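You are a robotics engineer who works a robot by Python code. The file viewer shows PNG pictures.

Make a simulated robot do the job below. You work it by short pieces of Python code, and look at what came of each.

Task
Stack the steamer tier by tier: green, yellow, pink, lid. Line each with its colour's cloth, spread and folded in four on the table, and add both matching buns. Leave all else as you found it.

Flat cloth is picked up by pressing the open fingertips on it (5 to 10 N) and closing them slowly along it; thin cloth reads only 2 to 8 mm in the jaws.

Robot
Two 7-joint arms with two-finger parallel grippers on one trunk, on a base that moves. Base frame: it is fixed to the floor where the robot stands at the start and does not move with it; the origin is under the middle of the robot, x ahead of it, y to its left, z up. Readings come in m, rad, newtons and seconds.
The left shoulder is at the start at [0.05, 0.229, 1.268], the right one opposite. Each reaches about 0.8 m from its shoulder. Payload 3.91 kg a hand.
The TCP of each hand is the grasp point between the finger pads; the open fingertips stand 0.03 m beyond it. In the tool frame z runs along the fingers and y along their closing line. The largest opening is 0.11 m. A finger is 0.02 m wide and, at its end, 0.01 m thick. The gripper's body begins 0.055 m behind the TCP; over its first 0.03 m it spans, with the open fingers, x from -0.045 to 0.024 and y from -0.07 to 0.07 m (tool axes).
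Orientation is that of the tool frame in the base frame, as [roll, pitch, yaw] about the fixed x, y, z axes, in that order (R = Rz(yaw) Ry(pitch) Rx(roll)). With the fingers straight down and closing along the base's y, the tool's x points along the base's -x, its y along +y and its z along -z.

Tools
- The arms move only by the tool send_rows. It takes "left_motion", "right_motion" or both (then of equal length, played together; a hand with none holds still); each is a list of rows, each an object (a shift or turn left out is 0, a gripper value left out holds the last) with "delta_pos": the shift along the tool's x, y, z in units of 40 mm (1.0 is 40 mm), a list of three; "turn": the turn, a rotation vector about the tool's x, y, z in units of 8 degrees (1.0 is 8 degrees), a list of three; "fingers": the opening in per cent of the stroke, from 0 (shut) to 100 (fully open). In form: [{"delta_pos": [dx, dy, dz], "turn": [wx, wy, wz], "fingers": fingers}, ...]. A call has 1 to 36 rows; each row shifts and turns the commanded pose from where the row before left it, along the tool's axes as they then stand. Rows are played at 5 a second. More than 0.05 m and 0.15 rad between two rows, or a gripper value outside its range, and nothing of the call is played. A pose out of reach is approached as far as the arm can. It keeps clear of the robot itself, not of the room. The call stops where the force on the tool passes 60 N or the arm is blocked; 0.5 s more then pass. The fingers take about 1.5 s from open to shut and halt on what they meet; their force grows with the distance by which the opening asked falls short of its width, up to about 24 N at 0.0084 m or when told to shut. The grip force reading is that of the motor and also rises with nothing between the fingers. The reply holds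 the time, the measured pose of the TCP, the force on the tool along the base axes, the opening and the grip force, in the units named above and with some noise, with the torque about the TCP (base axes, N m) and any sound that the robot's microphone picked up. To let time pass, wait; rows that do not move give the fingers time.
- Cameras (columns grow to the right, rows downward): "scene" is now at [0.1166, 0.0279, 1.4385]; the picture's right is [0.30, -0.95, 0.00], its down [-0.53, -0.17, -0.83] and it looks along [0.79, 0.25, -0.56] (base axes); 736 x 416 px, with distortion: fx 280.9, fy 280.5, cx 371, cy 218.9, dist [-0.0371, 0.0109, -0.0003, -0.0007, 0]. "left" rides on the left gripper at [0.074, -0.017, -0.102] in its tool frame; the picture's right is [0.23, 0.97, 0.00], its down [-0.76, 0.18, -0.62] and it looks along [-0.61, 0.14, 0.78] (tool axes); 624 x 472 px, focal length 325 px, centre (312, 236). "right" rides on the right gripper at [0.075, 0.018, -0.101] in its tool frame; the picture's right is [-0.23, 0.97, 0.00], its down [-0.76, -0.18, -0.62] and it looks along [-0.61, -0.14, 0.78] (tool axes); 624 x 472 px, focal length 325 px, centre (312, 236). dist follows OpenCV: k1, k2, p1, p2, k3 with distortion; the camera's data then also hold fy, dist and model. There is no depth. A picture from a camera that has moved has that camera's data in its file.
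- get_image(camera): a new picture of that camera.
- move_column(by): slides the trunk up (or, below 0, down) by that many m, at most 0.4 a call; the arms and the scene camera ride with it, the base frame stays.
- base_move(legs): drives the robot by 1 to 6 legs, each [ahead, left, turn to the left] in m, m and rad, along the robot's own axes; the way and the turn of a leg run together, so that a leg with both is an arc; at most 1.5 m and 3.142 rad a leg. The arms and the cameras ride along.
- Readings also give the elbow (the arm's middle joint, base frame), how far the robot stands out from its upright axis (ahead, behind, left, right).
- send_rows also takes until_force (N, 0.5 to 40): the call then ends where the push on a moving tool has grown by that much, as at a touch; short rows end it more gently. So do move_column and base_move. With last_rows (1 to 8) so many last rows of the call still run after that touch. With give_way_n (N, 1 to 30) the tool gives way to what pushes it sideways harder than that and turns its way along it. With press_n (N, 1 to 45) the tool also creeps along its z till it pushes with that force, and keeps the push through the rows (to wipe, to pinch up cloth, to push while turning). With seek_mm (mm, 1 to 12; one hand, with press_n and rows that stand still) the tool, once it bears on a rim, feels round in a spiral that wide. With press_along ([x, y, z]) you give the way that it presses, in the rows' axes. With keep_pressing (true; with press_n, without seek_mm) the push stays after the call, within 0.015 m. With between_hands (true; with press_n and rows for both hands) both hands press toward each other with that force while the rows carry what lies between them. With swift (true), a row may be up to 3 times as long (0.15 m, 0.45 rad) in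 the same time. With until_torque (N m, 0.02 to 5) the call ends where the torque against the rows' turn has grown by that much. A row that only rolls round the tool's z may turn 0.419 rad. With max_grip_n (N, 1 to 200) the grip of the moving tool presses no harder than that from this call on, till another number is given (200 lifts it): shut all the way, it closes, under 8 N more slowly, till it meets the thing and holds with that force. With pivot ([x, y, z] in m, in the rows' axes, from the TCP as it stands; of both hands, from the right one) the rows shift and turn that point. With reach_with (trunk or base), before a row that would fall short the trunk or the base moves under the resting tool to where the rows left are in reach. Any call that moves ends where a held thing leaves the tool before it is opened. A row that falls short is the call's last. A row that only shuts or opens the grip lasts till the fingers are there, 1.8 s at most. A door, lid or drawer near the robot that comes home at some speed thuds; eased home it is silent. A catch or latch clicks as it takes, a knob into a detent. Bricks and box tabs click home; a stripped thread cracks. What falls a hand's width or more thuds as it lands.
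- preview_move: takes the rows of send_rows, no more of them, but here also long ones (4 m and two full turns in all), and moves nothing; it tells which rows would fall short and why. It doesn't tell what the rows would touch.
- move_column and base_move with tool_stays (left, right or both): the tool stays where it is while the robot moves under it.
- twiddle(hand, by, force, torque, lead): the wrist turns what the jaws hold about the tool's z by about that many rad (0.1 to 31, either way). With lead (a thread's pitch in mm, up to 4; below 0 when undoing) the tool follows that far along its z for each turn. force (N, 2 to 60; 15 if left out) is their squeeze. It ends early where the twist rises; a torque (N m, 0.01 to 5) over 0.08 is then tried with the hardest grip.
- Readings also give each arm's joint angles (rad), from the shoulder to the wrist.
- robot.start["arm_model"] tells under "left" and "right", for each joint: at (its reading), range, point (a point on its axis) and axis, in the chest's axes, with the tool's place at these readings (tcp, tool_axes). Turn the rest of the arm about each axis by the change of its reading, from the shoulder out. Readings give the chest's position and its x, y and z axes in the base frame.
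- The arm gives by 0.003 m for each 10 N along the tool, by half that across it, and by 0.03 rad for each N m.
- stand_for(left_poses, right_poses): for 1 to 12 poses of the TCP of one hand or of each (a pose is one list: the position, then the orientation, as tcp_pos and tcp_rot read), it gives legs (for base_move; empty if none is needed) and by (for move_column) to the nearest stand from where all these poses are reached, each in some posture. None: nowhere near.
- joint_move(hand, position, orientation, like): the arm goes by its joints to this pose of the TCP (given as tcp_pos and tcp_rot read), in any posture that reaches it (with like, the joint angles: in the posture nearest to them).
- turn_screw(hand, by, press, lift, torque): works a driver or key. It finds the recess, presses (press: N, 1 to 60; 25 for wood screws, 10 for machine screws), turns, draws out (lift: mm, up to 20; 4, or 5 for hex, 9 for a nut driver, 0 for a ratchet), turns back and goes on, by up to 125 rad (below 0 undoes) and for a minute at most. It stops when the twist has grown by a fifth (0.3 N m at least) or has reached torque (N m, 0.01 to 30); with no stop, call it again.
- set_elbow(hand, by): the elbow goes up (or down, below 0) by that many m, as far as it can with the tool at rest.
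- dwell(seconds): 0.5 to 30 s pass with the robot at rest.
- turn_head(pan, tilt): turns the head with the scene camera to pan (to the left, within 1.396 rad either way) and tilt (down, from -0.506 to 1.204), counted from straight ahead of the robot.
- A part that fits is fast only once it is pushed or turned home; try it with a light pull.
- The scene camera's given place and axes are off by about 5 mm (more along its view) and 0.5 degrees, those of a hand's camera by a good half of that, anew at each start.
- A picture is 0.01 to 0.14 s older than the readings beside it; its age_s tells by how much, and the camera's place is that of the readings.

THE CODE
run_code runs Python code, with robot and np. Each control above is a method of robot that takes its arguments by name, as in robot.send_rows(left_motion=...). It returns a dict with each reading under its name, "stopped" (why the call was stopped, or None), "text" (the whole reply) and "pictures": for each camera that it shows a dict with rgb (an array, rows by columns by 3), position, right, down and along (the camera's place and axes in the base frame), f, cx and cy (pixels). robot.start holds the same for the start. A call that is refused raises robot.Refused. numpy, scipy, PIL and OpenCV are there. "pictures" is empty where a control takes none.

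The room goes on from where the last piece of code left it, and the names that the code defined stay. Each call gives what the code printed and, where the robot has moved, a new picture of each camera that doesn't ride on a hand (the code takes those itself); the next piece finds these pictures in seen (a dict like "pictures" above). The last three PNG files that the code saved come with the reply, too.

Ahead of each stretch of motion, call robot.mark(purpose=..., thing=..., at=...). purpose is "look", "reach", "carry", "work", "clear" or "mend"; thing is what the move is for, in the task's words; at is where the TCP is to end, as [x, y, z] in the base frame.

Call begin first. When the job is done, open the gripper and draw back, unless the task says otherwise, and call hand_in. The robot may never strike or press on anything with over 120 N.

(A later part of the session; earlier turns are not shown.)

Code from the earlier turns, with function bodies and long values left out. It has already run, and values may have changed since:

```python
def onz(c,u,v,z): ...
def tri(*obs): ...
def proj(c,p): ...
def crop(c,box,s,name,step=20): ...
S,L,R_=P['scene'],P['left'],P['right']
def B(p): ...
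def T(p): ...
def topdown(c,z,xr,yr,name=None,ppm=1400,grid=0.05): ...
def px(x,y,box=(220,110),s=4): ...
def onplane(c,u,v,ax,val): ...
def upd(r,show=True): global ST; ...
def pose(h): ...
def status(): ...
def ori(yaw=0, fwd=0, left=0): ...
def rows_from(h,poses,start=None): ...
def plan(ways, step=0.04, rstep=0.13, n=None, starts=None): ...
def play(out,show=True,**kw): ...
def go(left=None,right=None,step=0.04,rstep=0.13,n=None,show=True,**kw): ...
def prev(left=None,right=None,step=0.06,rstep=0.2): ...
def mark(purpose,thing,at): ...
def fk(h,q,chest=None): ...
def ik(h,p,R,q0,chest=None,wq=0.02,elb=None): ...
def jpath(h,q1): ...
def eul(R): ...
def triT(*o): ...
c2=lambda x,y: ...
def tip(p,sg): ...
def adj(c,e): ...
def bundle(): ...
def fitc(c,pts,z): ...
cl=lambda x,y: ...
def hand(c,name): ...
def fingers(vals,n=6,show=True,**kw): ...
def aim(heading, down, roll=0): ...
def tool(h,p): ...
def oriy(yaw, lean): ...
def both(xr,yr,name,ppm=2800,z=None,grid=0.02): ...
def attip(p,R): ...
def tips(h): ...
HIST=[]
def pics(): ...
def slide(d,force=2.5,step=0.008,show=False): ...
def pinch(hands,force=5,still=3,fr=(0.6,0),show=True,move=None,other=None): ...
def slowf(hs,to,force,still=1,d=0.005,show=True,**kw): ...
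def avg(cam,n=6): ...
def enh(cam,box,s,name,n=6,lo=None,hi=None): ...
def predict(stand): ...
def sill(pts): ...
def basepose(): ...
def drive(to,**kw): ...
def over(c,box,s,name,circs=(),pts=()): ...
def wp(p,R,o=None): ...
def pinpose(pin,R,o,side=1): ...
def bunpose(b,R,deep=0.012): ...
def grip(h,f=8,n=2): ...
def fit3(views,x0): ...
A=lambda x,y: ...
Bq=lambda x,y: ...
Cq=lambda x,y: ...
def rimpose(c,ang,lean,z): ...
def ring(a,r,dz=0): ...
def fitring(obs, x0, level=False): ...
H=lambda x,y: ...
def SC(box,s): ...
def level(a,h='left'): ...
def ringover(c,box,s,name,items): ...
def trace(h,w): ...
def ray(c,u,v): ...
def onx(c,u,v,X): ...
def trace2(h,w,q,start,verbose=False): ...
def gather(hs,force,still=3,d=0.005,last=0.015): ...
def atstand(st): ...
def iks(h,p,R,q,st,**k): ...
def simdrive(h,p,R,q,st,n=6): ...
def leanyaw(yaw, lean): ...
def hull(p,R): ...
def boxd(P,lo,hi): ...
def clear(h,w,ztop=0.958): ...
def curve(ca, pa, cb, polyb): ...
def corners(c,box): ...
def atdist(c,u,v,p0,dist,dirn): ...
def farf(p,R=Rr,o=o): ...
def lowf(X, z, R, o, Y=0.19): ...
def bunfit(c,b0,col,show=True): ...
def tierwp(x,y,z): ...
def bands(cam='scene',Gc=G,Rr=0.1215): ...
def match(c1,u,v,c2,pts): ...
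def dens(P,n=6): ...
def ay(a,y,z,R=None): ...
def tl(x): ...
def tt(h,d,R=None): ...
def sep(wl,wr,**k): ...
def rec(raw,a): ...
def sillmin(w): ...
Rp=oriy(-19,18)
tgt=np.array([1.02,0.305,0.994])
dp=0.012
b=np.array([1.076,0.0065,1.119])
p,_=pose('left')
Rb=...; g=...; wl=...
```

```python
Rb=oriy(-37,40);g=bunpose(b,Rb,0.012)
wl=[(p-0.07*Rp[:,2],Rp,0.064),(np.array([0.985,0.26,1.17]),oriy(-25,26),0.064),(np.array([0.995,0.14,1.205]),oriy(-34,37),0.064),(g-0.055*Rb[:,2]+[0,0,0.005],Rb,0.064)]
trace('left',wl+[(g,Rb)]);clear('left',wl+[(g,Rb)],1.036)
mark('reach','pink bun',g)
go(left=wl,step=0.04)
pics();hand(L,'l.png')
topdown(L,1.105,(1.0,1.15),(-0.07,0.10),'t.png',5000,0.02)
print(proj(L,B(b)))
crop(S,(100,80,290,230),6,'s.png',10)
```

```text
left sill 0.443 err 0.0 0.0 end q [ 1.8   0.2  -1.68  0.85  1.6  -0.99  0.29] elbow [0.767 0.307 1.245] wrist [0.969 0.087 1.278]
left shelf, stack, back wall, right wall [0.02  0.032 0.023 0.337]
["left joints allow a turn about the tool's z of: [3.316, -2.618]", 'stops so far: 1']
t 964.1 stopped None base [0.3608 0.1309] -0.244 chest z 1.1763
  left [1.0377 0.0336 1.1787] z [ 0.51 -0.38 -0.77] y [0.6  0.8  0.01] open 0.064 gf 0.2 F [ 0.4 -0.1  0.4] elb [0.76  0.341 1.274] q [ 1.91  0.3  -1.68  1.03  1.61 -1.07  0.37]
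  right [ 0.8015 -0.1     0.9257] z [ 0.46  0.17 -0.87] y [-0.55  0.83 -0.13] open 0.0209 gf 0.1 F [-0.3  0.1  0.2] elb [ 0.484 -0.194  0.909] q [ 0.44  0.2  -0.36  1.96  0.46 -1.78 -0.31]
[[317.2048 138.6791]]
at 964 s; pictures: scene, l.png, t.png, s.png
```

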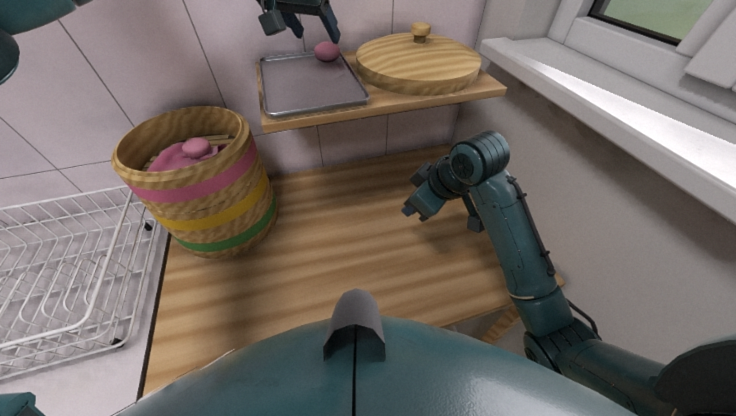

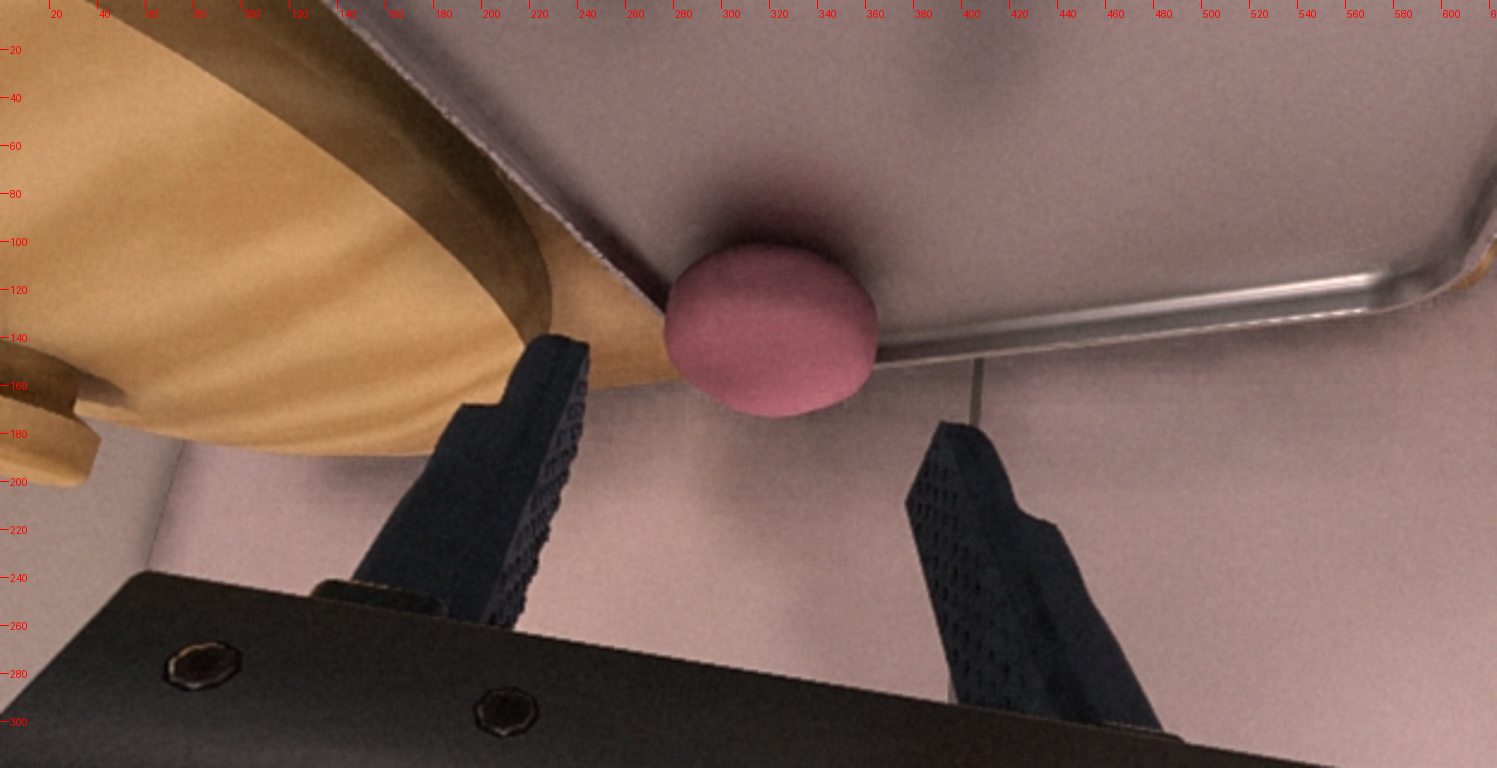

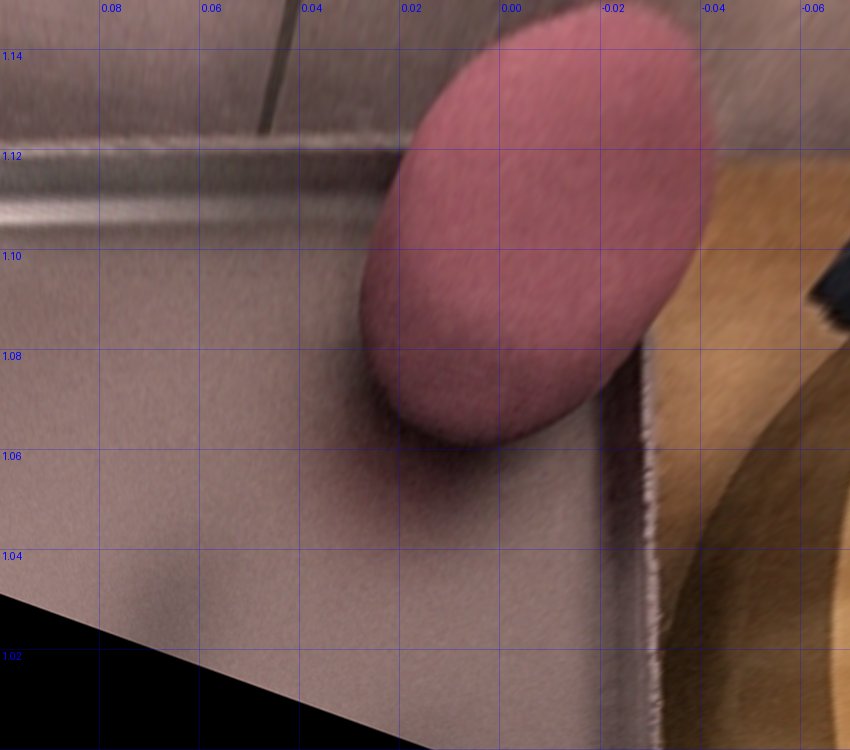

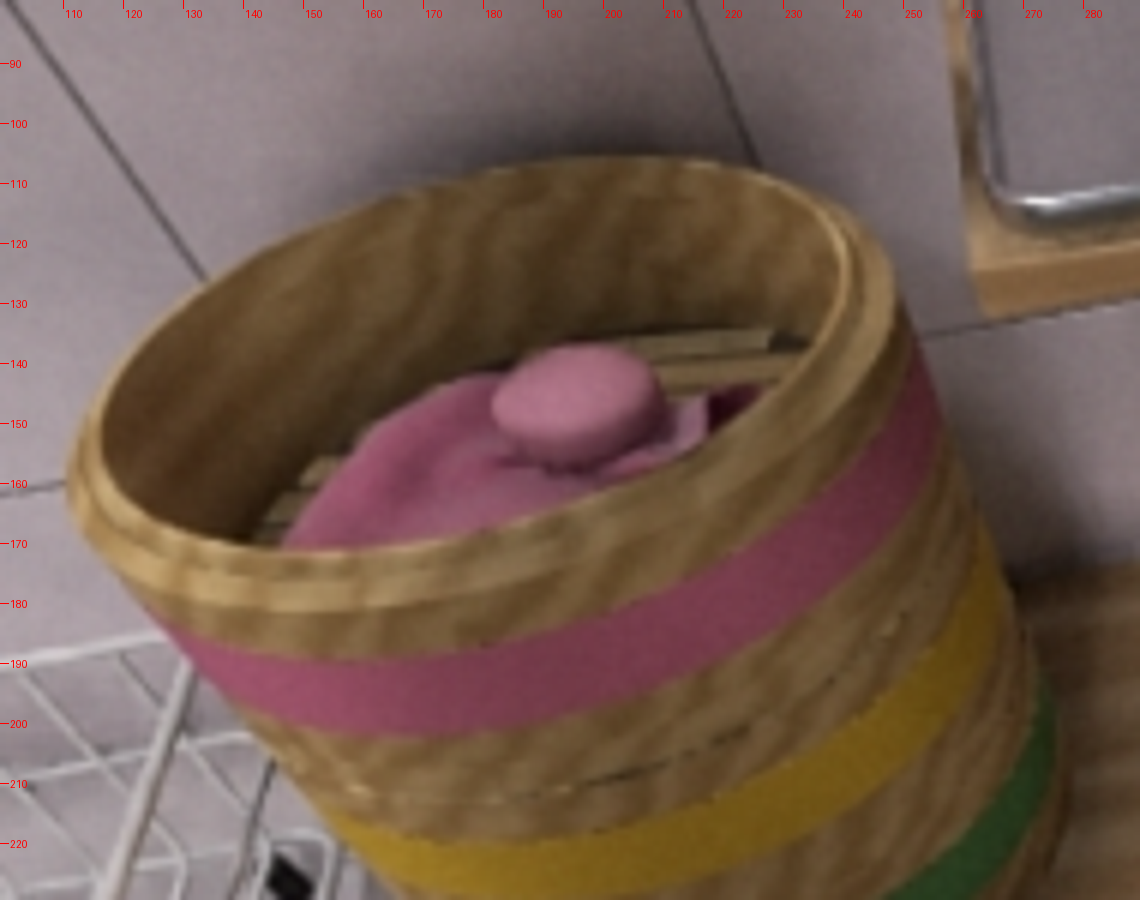

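```python
print(triT((L,321,137),(S,326.5,50.5)))
b=T(onz(L,321,137,1.1185));print(b)
g=bunpose(b,Rb,0.012)
t_=g+0.03*Rb[:,2]
print([ (t_+sy*0.042*Rb[:,1]+sx*0.01*Rb[:,0]).round(3) for sy in(-1,1) for sx in(-1,1)])
tgt=np.array([0.963,0.32,0.992])
for ln in(20,24,28,32):
    Rp=oriy(-19,ln);clear('left',[(bunpose(tgt+[0,0,0.15],Rp,dp),Rp),(bunpose(tgt,Rp,dp),Rp)],1.036)
```

```text
(array([1.084 , 0.0028, 1.1157]), [0.0029, 0.0029])
[1.0756 0.009  1.1185]
[array([ 1.063, -0.034,  1.116]), array([ 1.05 , -0.025,  1.103]), array([1.113, 0.033, 1.116]), array([1.101, 0.043, 1.103])]
left shelf, stack, back wall, right wall [0.066 0.016 0.055 0.366]
left shelf, stack, back wall, right wall [0.066 0.013 0.055 0.367]
left shelf, stack, back wall, right wall [0.065 0.009 0.055 0.367]
left shelf, stack, back wall, right wall [0.065 0.005 0.056 0.367]
at 964 s; pictures: none, as the robot has not moved
```

```python
b=np.array([1.0765,0.0085,1.1195]);g=bunpose(b,Rb,0.012)
go(left=[(g,Rb,0.064)],step=0.02,show=False)
upd(robot.send_rows(left_motion=[{'fingers':0.040/0.11*100}]*3,max_grip_n=6))
pics();hand(L,'l.png')
Rp=oriy(-19,22)
wl=[(bunpose(b+[-0.008,0.008,0.04],Rb,dp),Rb),(bunpose((1.02,0.17,1.17),oriy(-29,32),dp),oriy(-29,32)),(bunpose((0.97,0.305,1.11),Rp,dp),Rp),(bunpose(tgt+[0,0,0.024],Rp,dp),Rp)]
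trace('left',wl);clear('left',wl+[(bunpose(tgt,Rp,dp),Rp)],1.036);prev(left=wl)
```

```text
["left joints allow a turn about the tool's z of: [3.142, -2.618]", 'stops so far: 1']
t 967.1 stopped None base [0.3609 0.1309] -0.244 chest z 1.1765
  left [1.0678 0.0156 1.1334] z [ 0.52 -0.39 -0.76] y [ 0.6  0.8 -0. ] open 0.0477 gf 4.6 F [0.3 0.1 0.5] elb [0.767 0.31  1.243] q [ 1.8   0.21 -1.67  0.86  1.58 -0.99  0.3 ]
  right [ 0.8016 -0.0999  0.9258] z [ 0.46  0.17 -0.87] y [-0.55  0.83 -0.13] open 0.0209 gf 0.1 F [-0.5  0.1  0.2] elb [ 0.484 -0.194  0.909] q [ 0.44  0.2  -0.36  1.96  0.46 -1.78 -0.31]
left sill 0.457 err 0.0 0.0 end q [ 1.87  1.1  -1.85  1.73  1.5  -1.2   0.57] elbow [0.679 0.56  1.218] wrist [0.889 0.345 1.209]
left shelf, stack, back wall, right wall [0.028 0.015 0.024 0.34 ]
every row is in reach
at 967 s; pictures: scene, l.png
```

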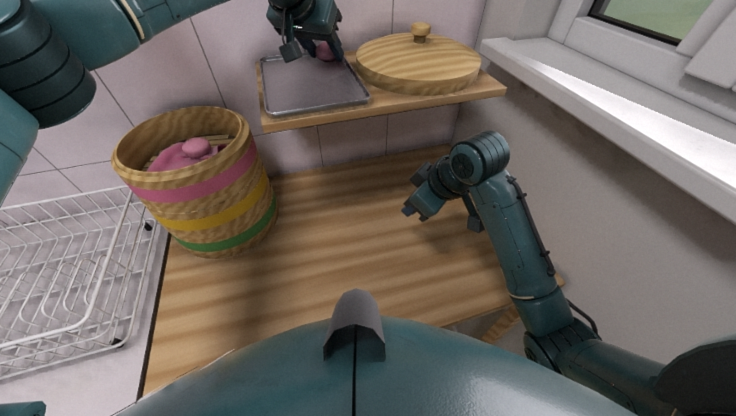

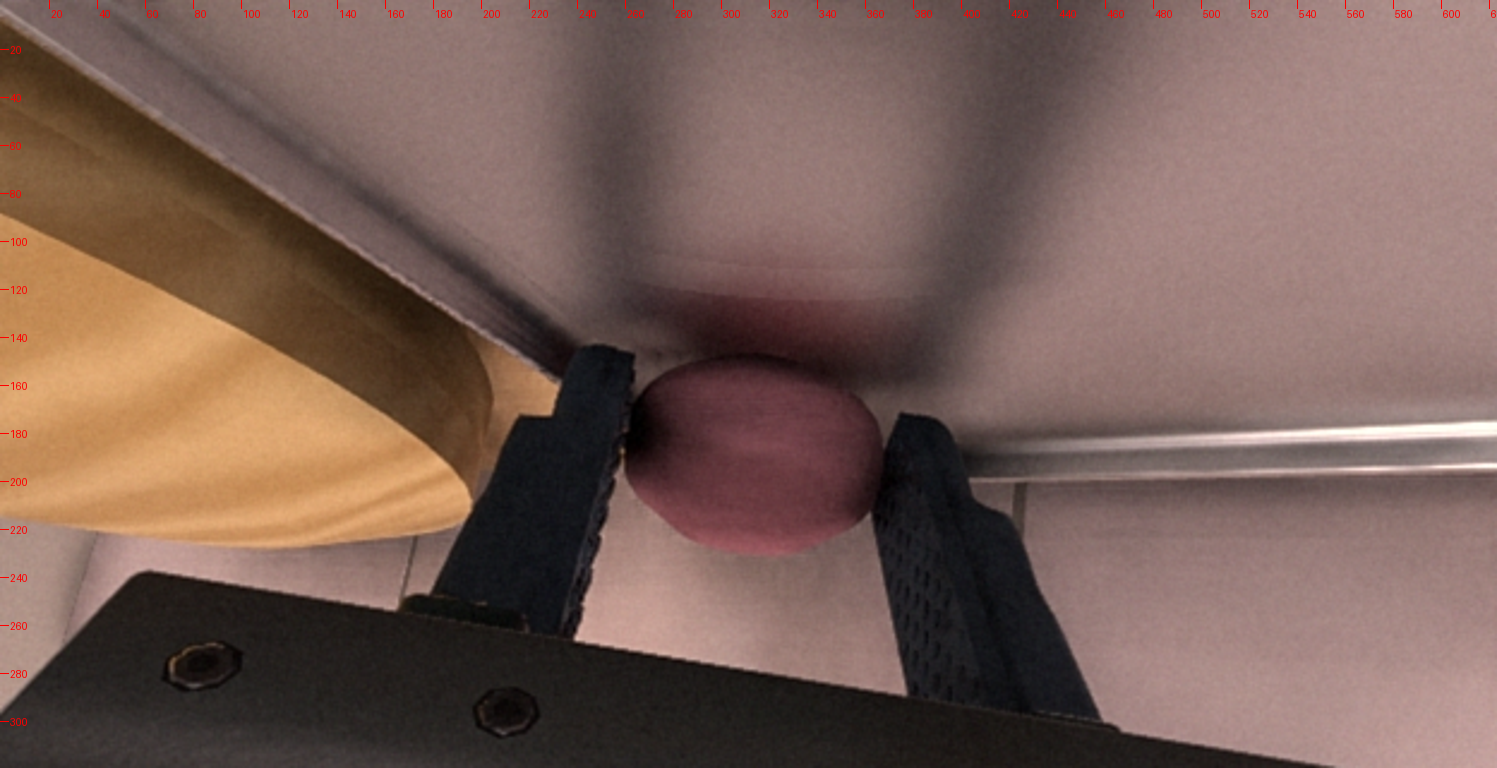

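```python
mark('carry','pink bun',bunpose(tgt,Rp,dp))
r=go(left=[(bunpose(b+[-0.005,0.005,0.02],Rb,dp),Rb)],step=0.012)
pics();hand(L,'l.png')
```

```text
["left joints allow a turn about the tool's z of: [3.142, -2.618]", 'stops so far: 1']
t 968.2 stopped None base [0.3608 0.1309] -0.244 chest z 1.1765
  left [1.0625 0.0206 1.153 ] z [ 0.51 -0.39 -0.77] y [ 0.6  0.8 -0. ] open 0.0443 gf 4.9 F [ 0.3 -0.2  0.3] elb [0.765 0.314 1.253] q [ 1.83  0.22 -1.66  0.87  1.59 -1.04  0.3 ]
  right [ 0.8017 -0.0998  0.9258] z [ 0.46  0.17 -0.87] y [-0.55  0.83 -0.13] open 0.0209 gf 0.2 F [-0.5  0.1  0. ] elb [ 0.484 -0.194  0.909] q [ 0.44  0.2  -0.36  1.96  0.46 -1.78 -0.31]
at 968 s; pictures: scene, l.png
```

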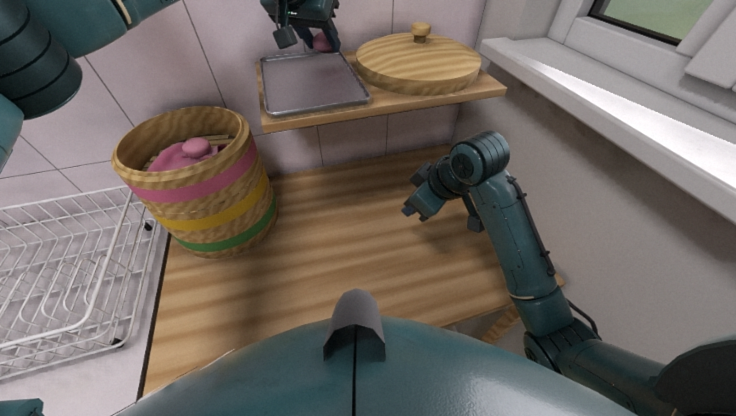

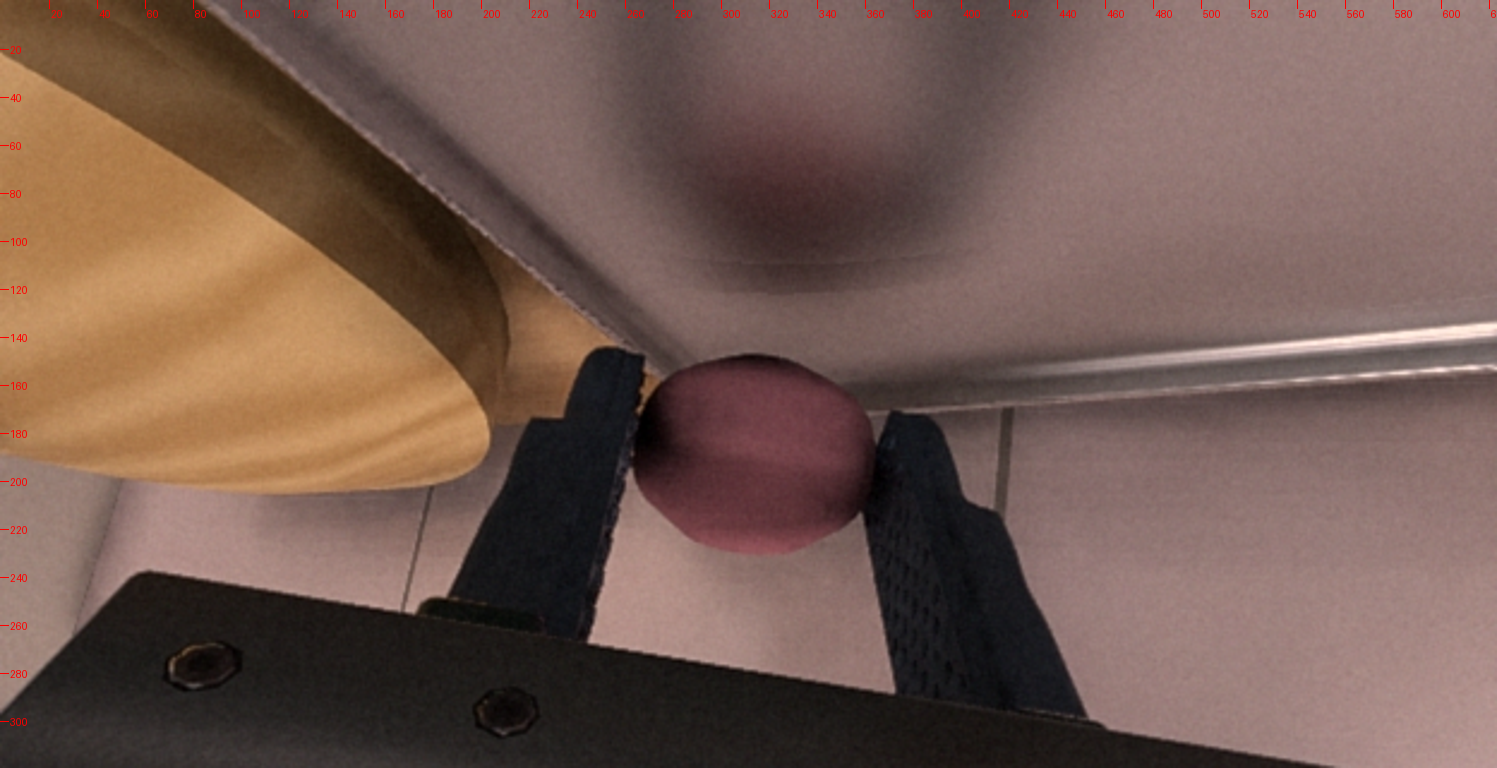

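```python
wl=[(bunpose((1.05,0.06,1.16),oriy(-35,38),dp),oriy(-35,38)),(bunpose((1.015,0.18,1.155),oriy(-28,31),dp),oriy(-28,31)),(bunpose((0.972,0.30,1.10),Rp,dp),Rp),(bunpose(tgt+[0,0,0.022],Rp,dp),Rp)]
clear('left',wl,1.036)
r=go(left=wl,step=0.025)
pics();hand(L,'l.png');crop(S,(100,60,290,230),6,'s.png',10)
```

```text
left shelf, stack, back wall, right wall [0.044 0.037 0.03  0.349]
["left joints allow a turn about the tool's z of: [3.491, -2.443]", 'stops so far: 1']
t 972.2 stopped None base [0.3609 0.1309] -0.244 chest z 1.1774
  left [0.9566 0.3222 1.0315] z [ 0.36 -0.12 -0.93] y [0.33 0.95 0.01] open 0.0427 gf 5.1 F [ 0.2 -0.3  0.3] elb [0.68  0.559 1.221] q [ 1.88  1.09 -1.88  1.74  1.49 -1.19  0.58]
  right [ 0.8017 -0.0999  0.926 ] z [ 0.46  0.17 -0.87] y [-0.55  0.83 -0.13] open 0.0209 gf 0.1 F [-0.7  0.3  0.1] elb [ 0.484 -0.194  0.91 ] q [ 0.44  0.2  -0.36  1.96  0.46 -1.78 -0.31]
at 972 s; pictures: scene, l.png, s.png
```

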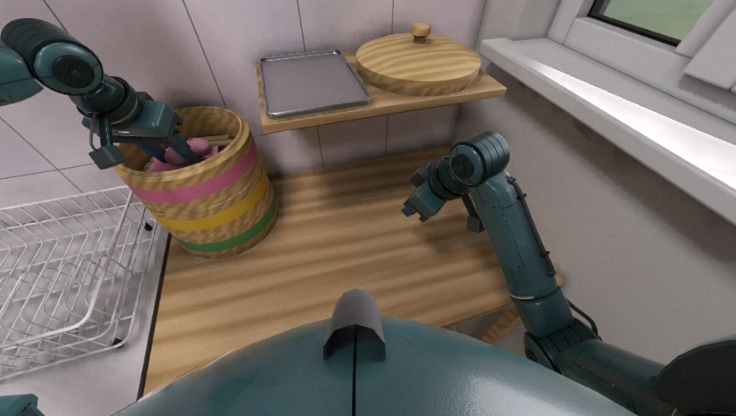

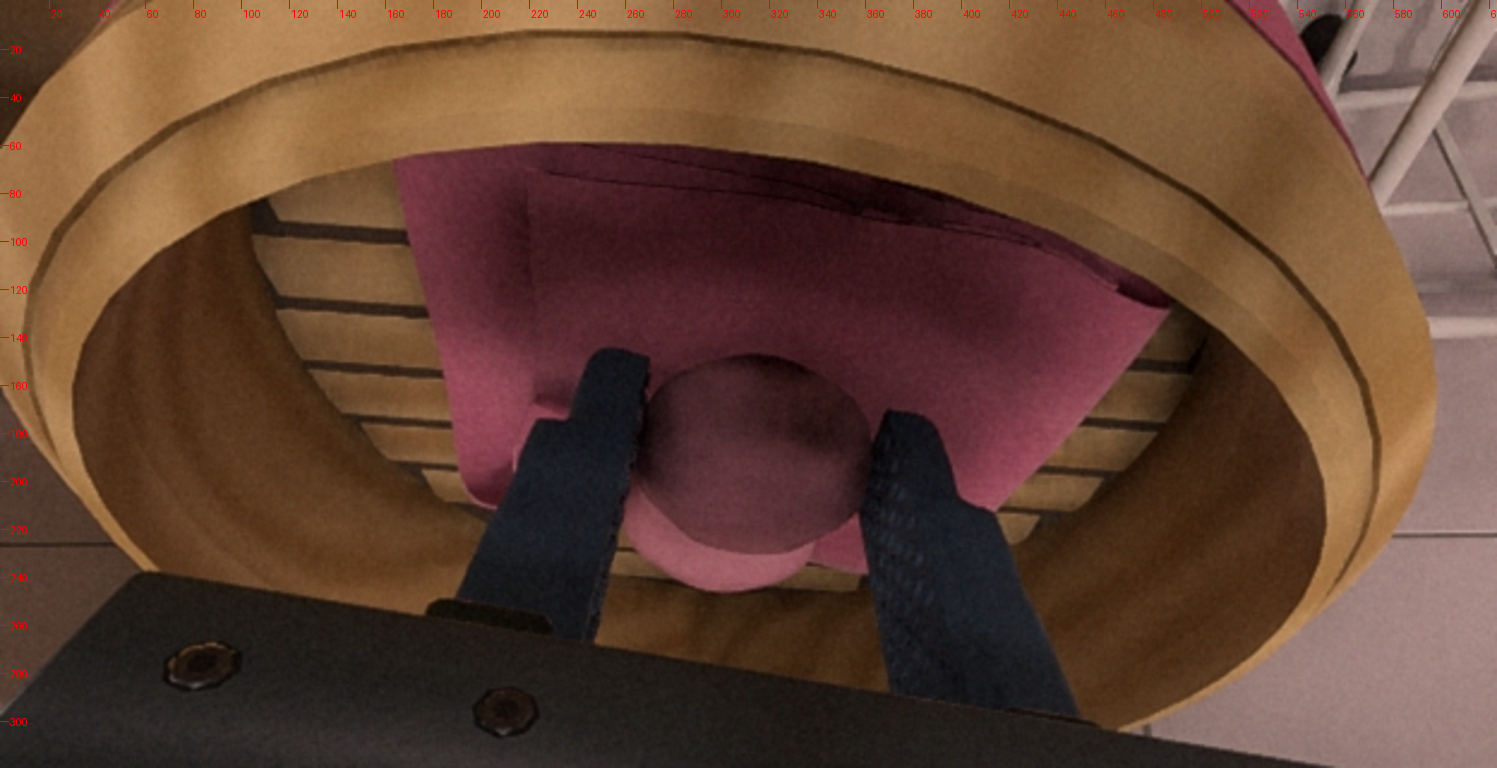

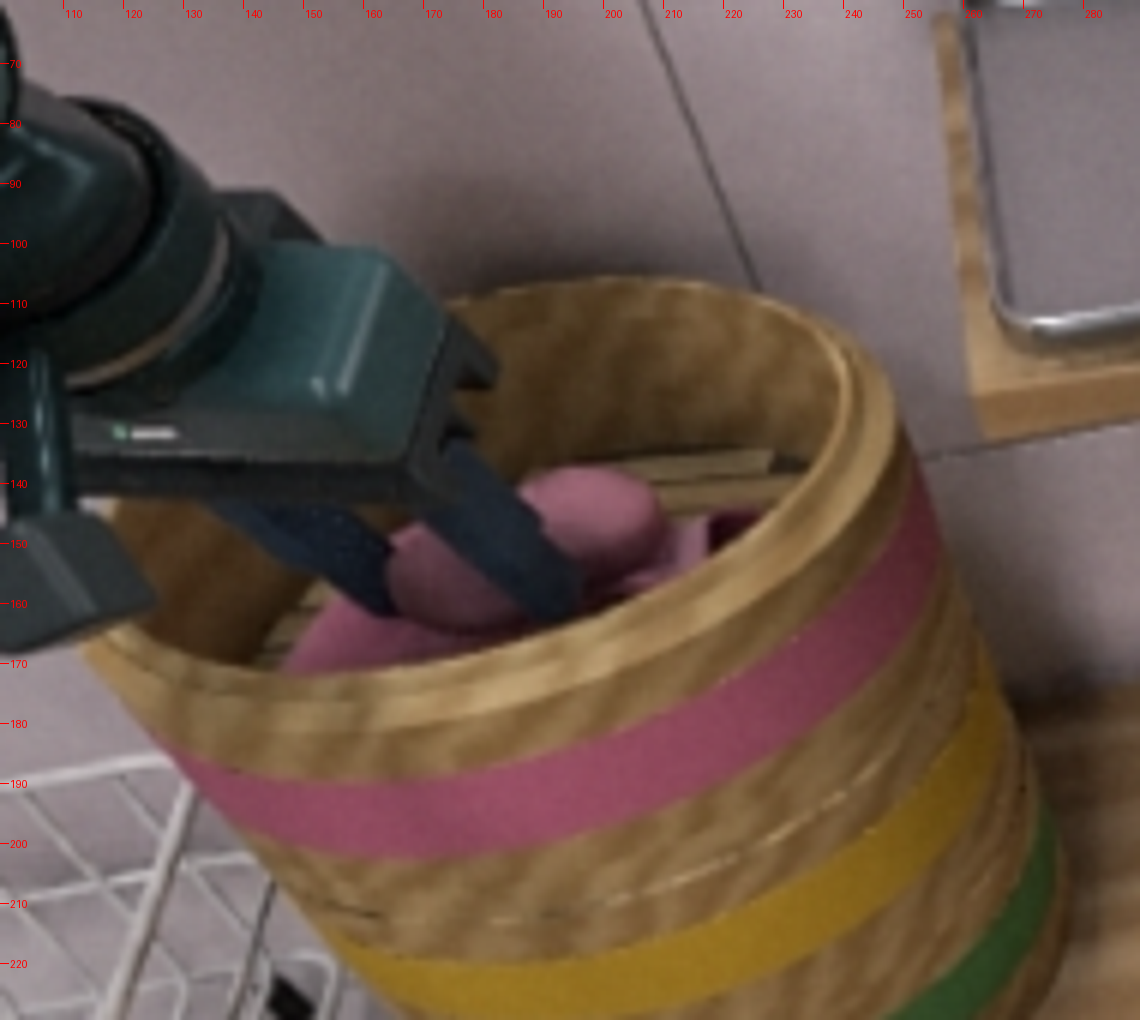

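```python
r=go(left=[(bunpose(tgt-[0.001,0,0.002],Rp,dp),Rp)],step=0.007,until_force=1.0)
mark('clear','pink bun',pose('left')[0]+[0,0,0.12])
upd(robot.send_rows(left_motion=[{'fingers':0.064/0.11*100}]),False)
p,_=pose('left')
wl=[(p-0.05*Rp[:,2]+[0.005,0,0.01],Rp,0.064),(np.array([0.93,0.30,1.17]),oriy(-25,18),0.064)]
clear('left',wl,1.036)
go(left=wl,step=0.035)
pics();hand(L,'l.png');crop(S,(100,80,290,230),6,'s.png',10);enh('scene',(345,10,495,105),9,'s2.png',n=6,lo=20,hi=200)
```

```text
["left joints allow a turn about the tool's z of: [3.491, -2.443]", 'stops so far: 1', "stopped in row 4 (left hand): the force on the tool changed by as much as was asked; the commanded pose now lies on the row's line, as far along as the tool got"]
t 973.5 stopped stopped in row 4 (left hand): the force on the tool changed by as much as was asked; the commanded pose now lies on the row's line, as far along as the tool got base [0.3608 0.1309] -0.244 chest z 1.1774
  left [0.9563 0.3225 1.0233] z [ 0.35 -0.12 -0.93] y [0.33 0.95 0.  ] open 0.0427 gf 4.3 F [ 0.4 -0.1 -0.1] elb [0.679 0.56  1.217] q [ 1.86  1.1  -1.88  1.74  1.48 -1.18  0.58]
  right [ 0.8016 -0.0998  0.9258] z [ 0.46  0.17 -0.87] y [-0.55  0.83 -0.13] open 0.0209 gf 0.0 F [-0.7  0.3  0.1] elb [ 0.484 -0.194  0.91 ] q [ 0.44  0.2  -0.36  1.96  0.46 -1.78 -0.31]
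left shelf, stack, back wall, right wall [0.113 0.036 0.137 0.603]
["left joints allow a turn about the tool's z of: [3.316, -2.618]", 'stops so far: 1']
t 975.9 stopped None base [0.3608 0.1309] -0.244 chest z 1.1771
  left [0.9293 0.3001 1.1708] z [ 0.28 -0.13 -0.95] y [ 0.42  0.91 -0.  ] open 0.0637 gf 0.0 F [ 0.2 -0.3  0.2] elb [0.683 0.54  1.269] q [ 2.1   0.99 -1.74  1.63  1.74 -1.54  0.45]
  right [ 0.8015 -0.0998  0.926 ] z [ 0.46  0.17 -0.87] y [-0.55  0.83 -0.13] open 0.0209 gf 0.1 F [-0.8  0.1  0.3] elb [ 0.484 -0.194  0.909] q [ 0.44  0.2  -0.36  1.96  0.46 -1.78 -0.31]
at 976 s; pictures: scene, l.png, s.png, s2.png
```

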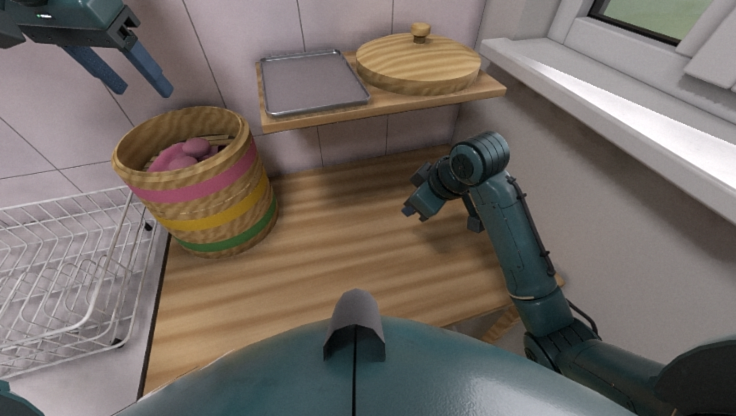

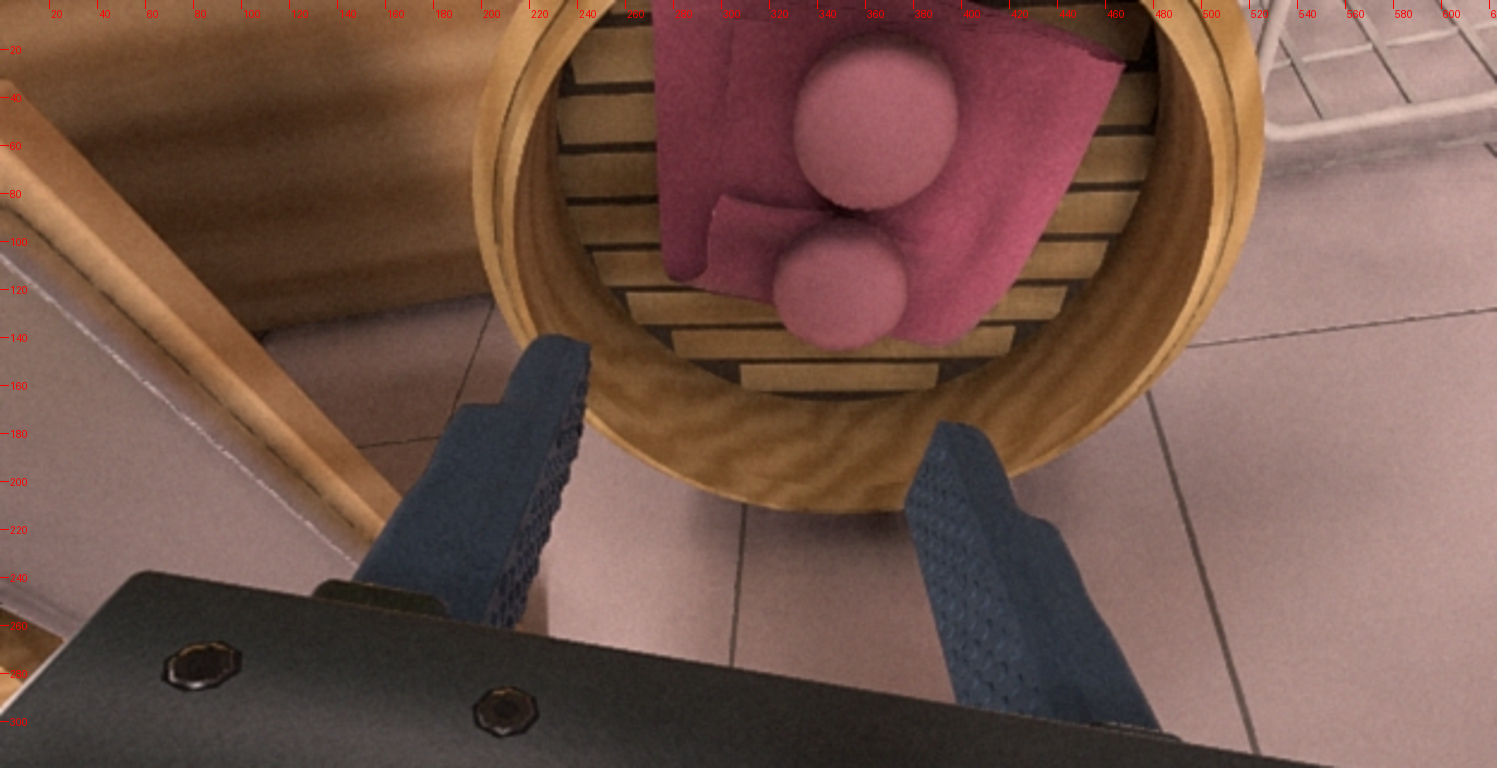

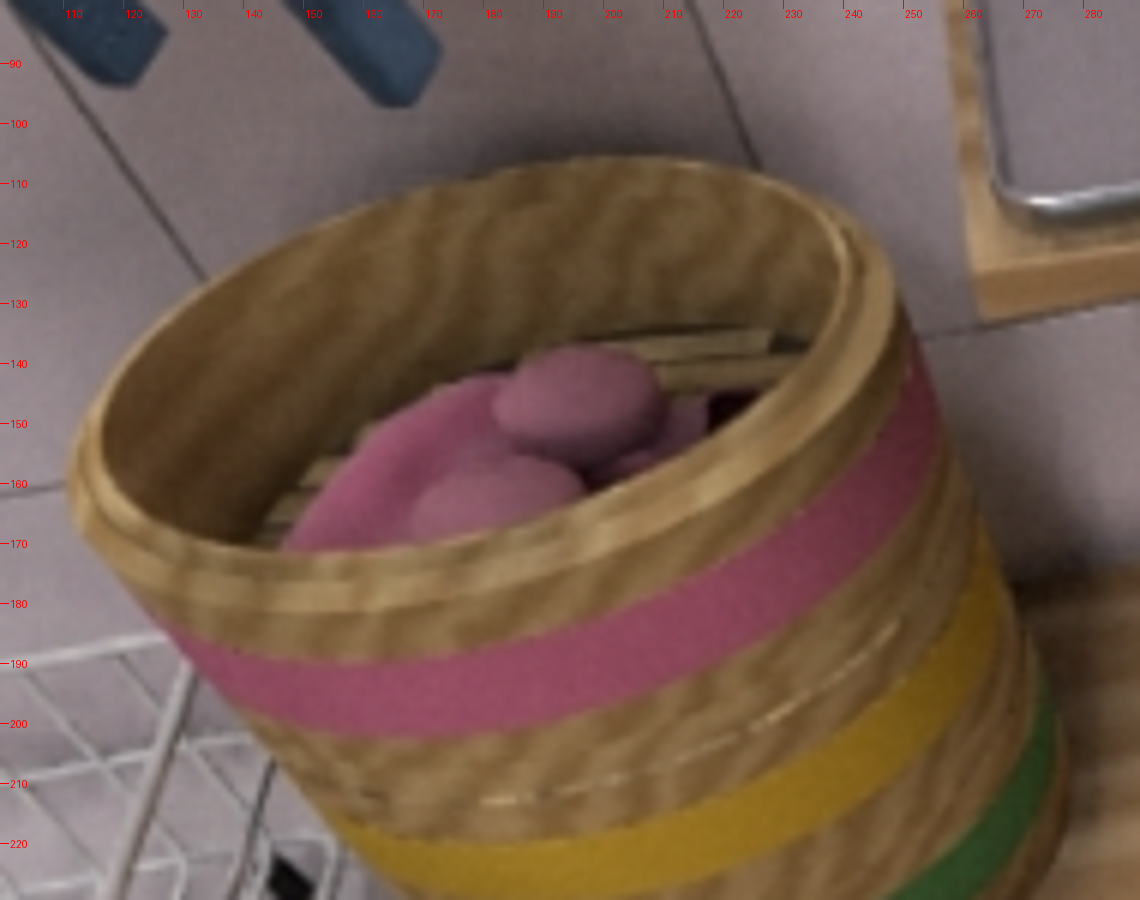

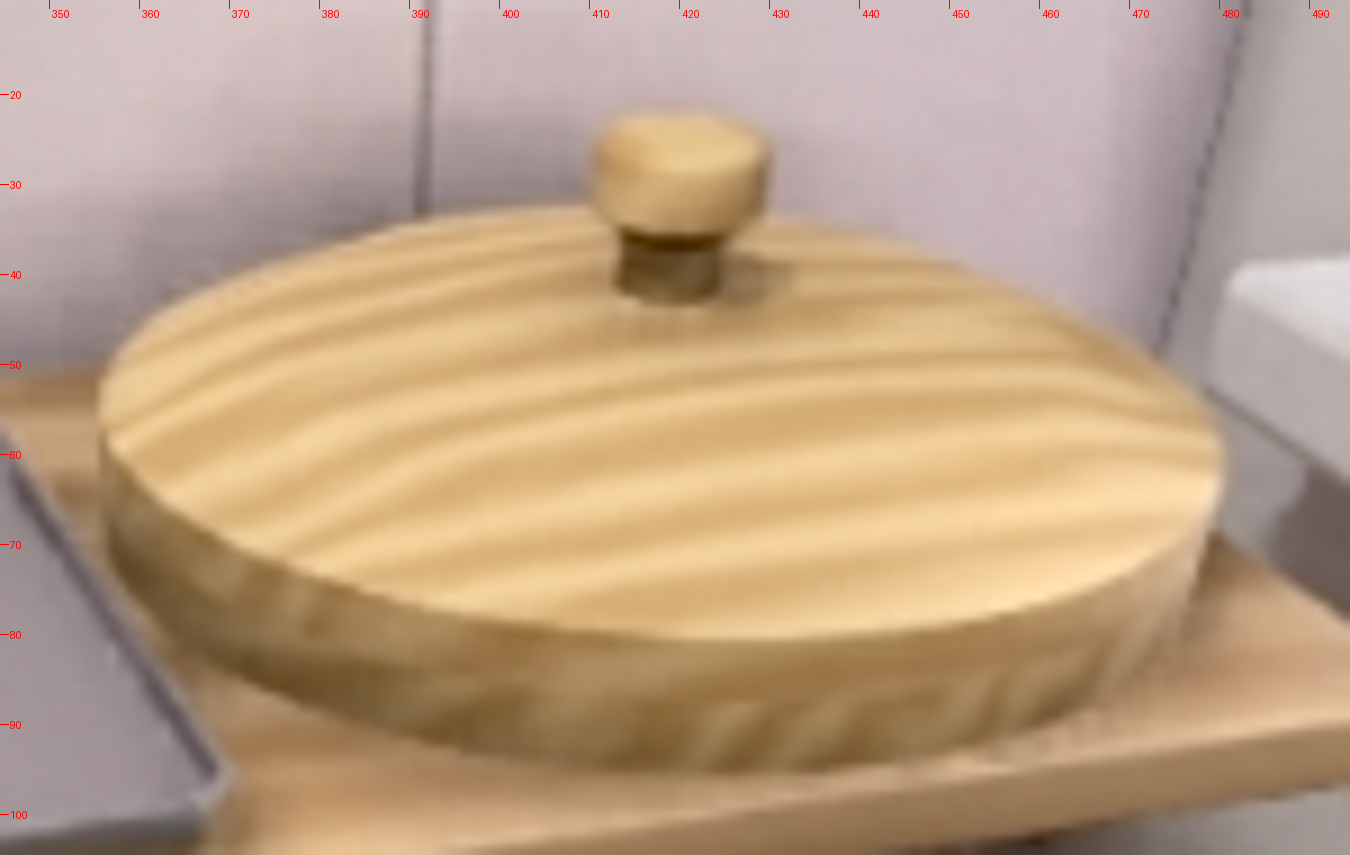

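```python
import inspect
status()
pics()
from PIL import Image
Image.fromarray(S['rgb']).resize((1472,832),Image.LANCZOS).save('s.png')
Image.fromarray(L['rgb']).save('l.png')
Image.fromarray(R_['rgb']).save('r.png')
```

```text
t 975.9 stopped None base [0.3608 0.1309] -0.244 chest z 1.1771
  left [0.9293 0.3001 1.1708] z [ 0.28 -0.13 -0.95] y [ 0.42  0.91 -0.  ] open 0.0637 gf 0.0 F [ 0.2 -0.3  0.2] elb [0.683 0.54  1.269] q [ 2.1   0.99 -1.74  1.63  1.74 -1.54  0.45]
  right [ 0.8015 -0.0998  0.926 ] z [ 0.46  0.17 -0.87] y [-0.55  0.83 -0.13] open 0.0209 gf 0.1 F [-0.8  0.1  0.3] elb [ 0.484 -0.194  0.909] q [ 0.44  0.2  -0.36  1.96  0.46 -1.78 -0.31]
at 976 s; pictures: s.png, l.png, r.png
```

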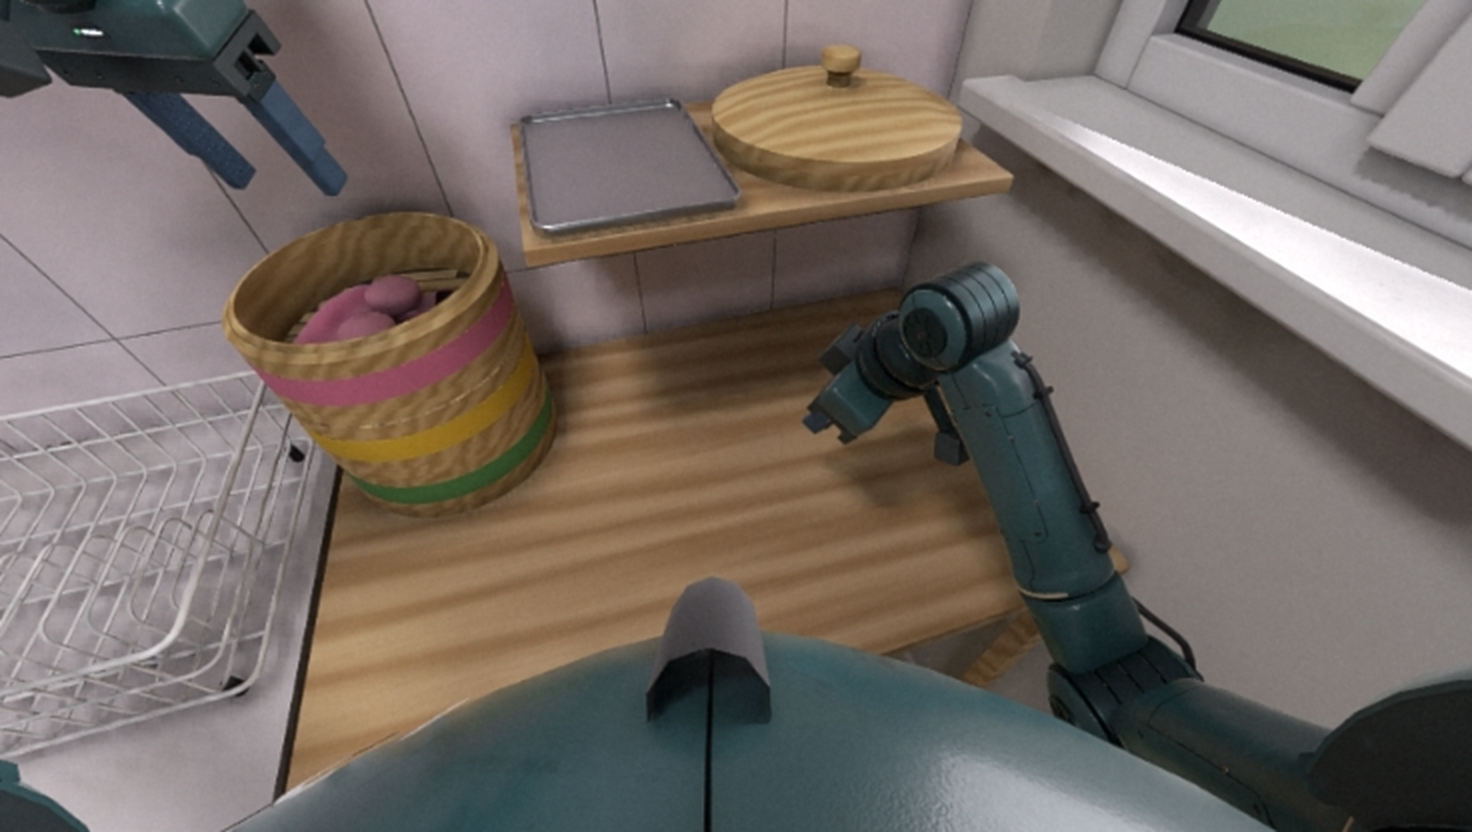

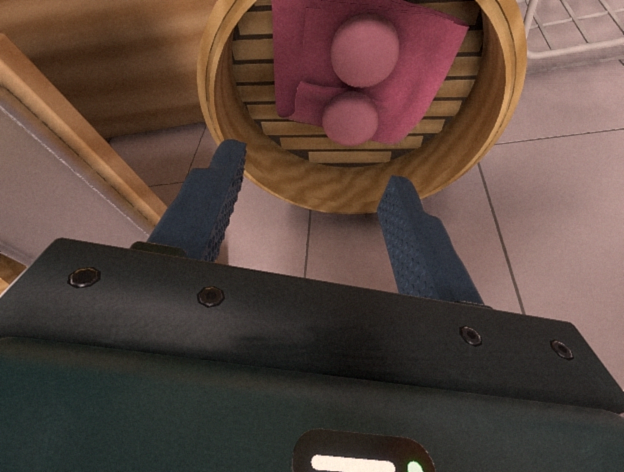

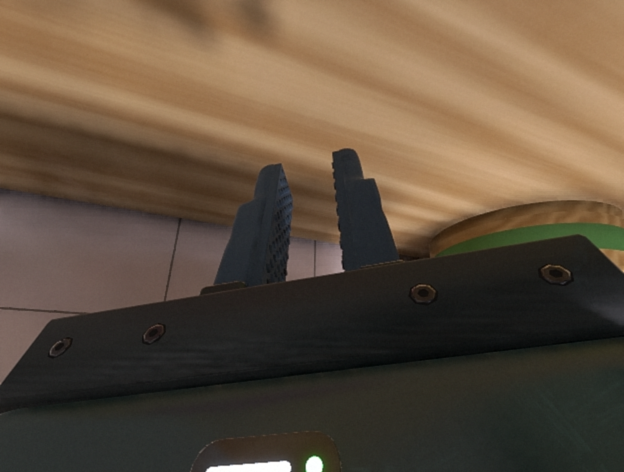

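```python
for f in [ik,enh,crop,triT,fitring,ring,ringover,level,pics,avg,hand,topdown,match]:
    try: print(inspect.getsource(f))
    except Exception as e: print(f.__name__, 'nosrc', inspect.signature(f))
enh('scene',(340,5,510,110),8,'lid.png',10)
Image.fromarray(robot.start['pictures']['scene']['rgb']).resize((1472,832),Image.LANCZOS).save('s0.png')
print(type(HIST),len(HIST))
```

```text
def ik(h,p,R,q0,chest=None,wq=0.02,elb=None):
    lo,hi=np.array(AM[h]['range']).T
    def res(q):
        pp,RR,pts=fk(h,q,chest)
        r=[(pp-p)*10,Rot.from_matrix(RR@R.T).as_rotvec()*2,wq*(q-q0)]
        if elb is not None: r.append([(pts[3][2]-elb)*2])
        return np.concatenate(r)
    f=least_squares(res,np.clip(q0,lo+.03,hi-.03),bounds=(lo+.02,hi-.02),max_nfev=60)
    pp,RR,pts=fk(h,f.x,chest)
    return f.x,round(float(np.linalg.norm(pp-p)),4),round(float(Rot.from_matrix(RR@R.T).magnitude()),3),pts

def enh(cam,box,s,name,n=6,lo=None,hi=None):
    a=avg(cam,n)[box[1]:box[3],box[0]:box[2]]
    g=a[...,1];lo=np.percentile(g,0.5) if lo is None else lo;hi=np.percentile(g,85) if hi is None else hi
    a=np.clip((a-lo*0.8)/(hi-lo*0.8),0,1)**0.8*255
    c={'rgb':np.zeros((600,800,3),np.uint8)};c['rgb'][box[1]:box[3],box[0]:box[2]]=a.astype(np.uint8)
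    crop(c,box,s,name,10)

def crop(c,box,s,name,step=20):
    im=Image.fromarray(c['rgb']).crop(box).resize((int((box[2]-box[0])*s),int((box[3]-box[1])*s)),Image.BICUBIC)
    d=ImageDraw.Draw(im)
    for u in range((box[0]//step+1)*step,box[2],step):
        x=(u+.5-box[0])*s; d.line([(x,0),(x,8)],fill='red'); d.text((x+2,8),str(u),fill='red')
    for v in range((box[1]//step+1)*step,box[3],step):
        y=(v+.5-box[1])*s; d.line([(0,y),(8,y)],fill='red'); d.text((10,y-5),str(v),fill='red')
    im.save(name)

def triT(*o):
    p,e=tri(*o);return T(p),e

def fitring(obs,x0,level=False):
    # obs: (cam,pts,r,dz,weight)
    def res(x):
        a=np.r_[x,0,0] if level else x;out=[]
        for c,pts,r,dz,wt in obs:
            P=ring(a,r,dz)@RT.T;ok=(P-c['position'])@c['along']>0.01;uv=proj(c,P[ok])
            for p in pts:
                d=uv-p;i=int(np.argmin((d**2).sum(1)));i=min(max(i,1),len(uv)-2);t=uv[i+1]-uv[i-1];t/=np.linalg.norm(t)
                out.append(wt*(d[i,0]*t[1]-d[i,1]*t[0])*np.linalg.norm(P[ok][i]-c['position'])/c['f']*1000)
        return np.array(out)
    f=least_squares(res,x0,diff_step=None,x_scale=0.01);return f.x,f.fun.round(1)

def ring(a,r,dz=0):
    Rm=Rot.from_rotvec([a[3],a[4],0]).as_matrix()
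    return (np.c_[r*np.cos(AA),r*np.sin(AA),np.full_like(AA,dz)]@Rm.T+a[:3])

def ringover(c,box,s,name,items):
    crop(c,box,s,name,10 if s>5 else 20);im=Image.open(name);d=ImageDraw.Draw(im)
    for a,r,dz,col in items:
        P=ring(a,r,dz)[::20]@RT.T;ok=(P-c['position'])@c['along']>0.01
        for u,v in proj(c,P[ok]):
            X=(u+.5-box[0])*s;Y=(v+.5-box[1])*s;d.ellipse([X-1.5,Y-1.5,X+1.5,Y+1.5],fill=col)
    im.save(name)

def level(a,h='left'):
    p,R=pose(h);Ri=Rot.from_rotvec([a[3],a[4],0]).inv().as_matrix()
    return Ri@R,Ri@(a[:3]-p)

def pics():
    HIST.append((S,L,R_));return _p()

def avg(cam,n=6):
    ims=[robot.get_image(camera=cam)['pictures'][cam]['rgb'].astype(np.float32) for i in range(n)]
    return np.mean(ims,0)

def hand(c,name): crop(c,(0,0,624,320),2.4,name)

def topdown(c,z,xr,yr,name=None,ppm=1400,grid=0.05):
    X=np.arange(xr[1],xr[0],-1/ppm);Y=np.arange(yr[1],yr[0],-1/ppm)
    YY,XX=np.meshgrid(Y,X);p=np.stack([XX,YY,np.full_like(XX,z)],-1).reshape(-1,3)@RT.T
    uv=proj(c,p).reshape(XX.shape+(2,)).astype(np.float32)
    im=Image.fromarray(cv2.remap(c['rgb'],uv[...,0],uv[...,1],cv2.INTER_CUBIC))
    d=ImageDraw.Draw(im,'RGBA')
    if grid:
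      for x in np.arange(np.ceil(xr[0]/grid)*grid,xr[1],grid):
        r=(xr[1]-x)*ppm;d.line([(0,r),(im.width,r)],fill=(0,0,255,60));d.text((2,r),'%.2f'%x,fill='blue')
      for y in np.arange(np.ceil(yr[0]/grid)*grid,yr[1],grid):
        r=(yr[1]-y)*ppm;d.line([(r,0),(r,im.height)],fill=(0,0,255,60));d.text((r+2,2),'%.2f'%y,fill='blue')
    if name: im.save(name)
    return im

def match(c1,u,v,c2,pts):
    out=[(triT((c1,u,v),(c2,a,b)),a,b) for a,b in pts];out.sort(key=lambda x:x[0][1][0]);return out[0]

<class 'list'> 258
at 976 s; pictures: lid.png, s0.png
```

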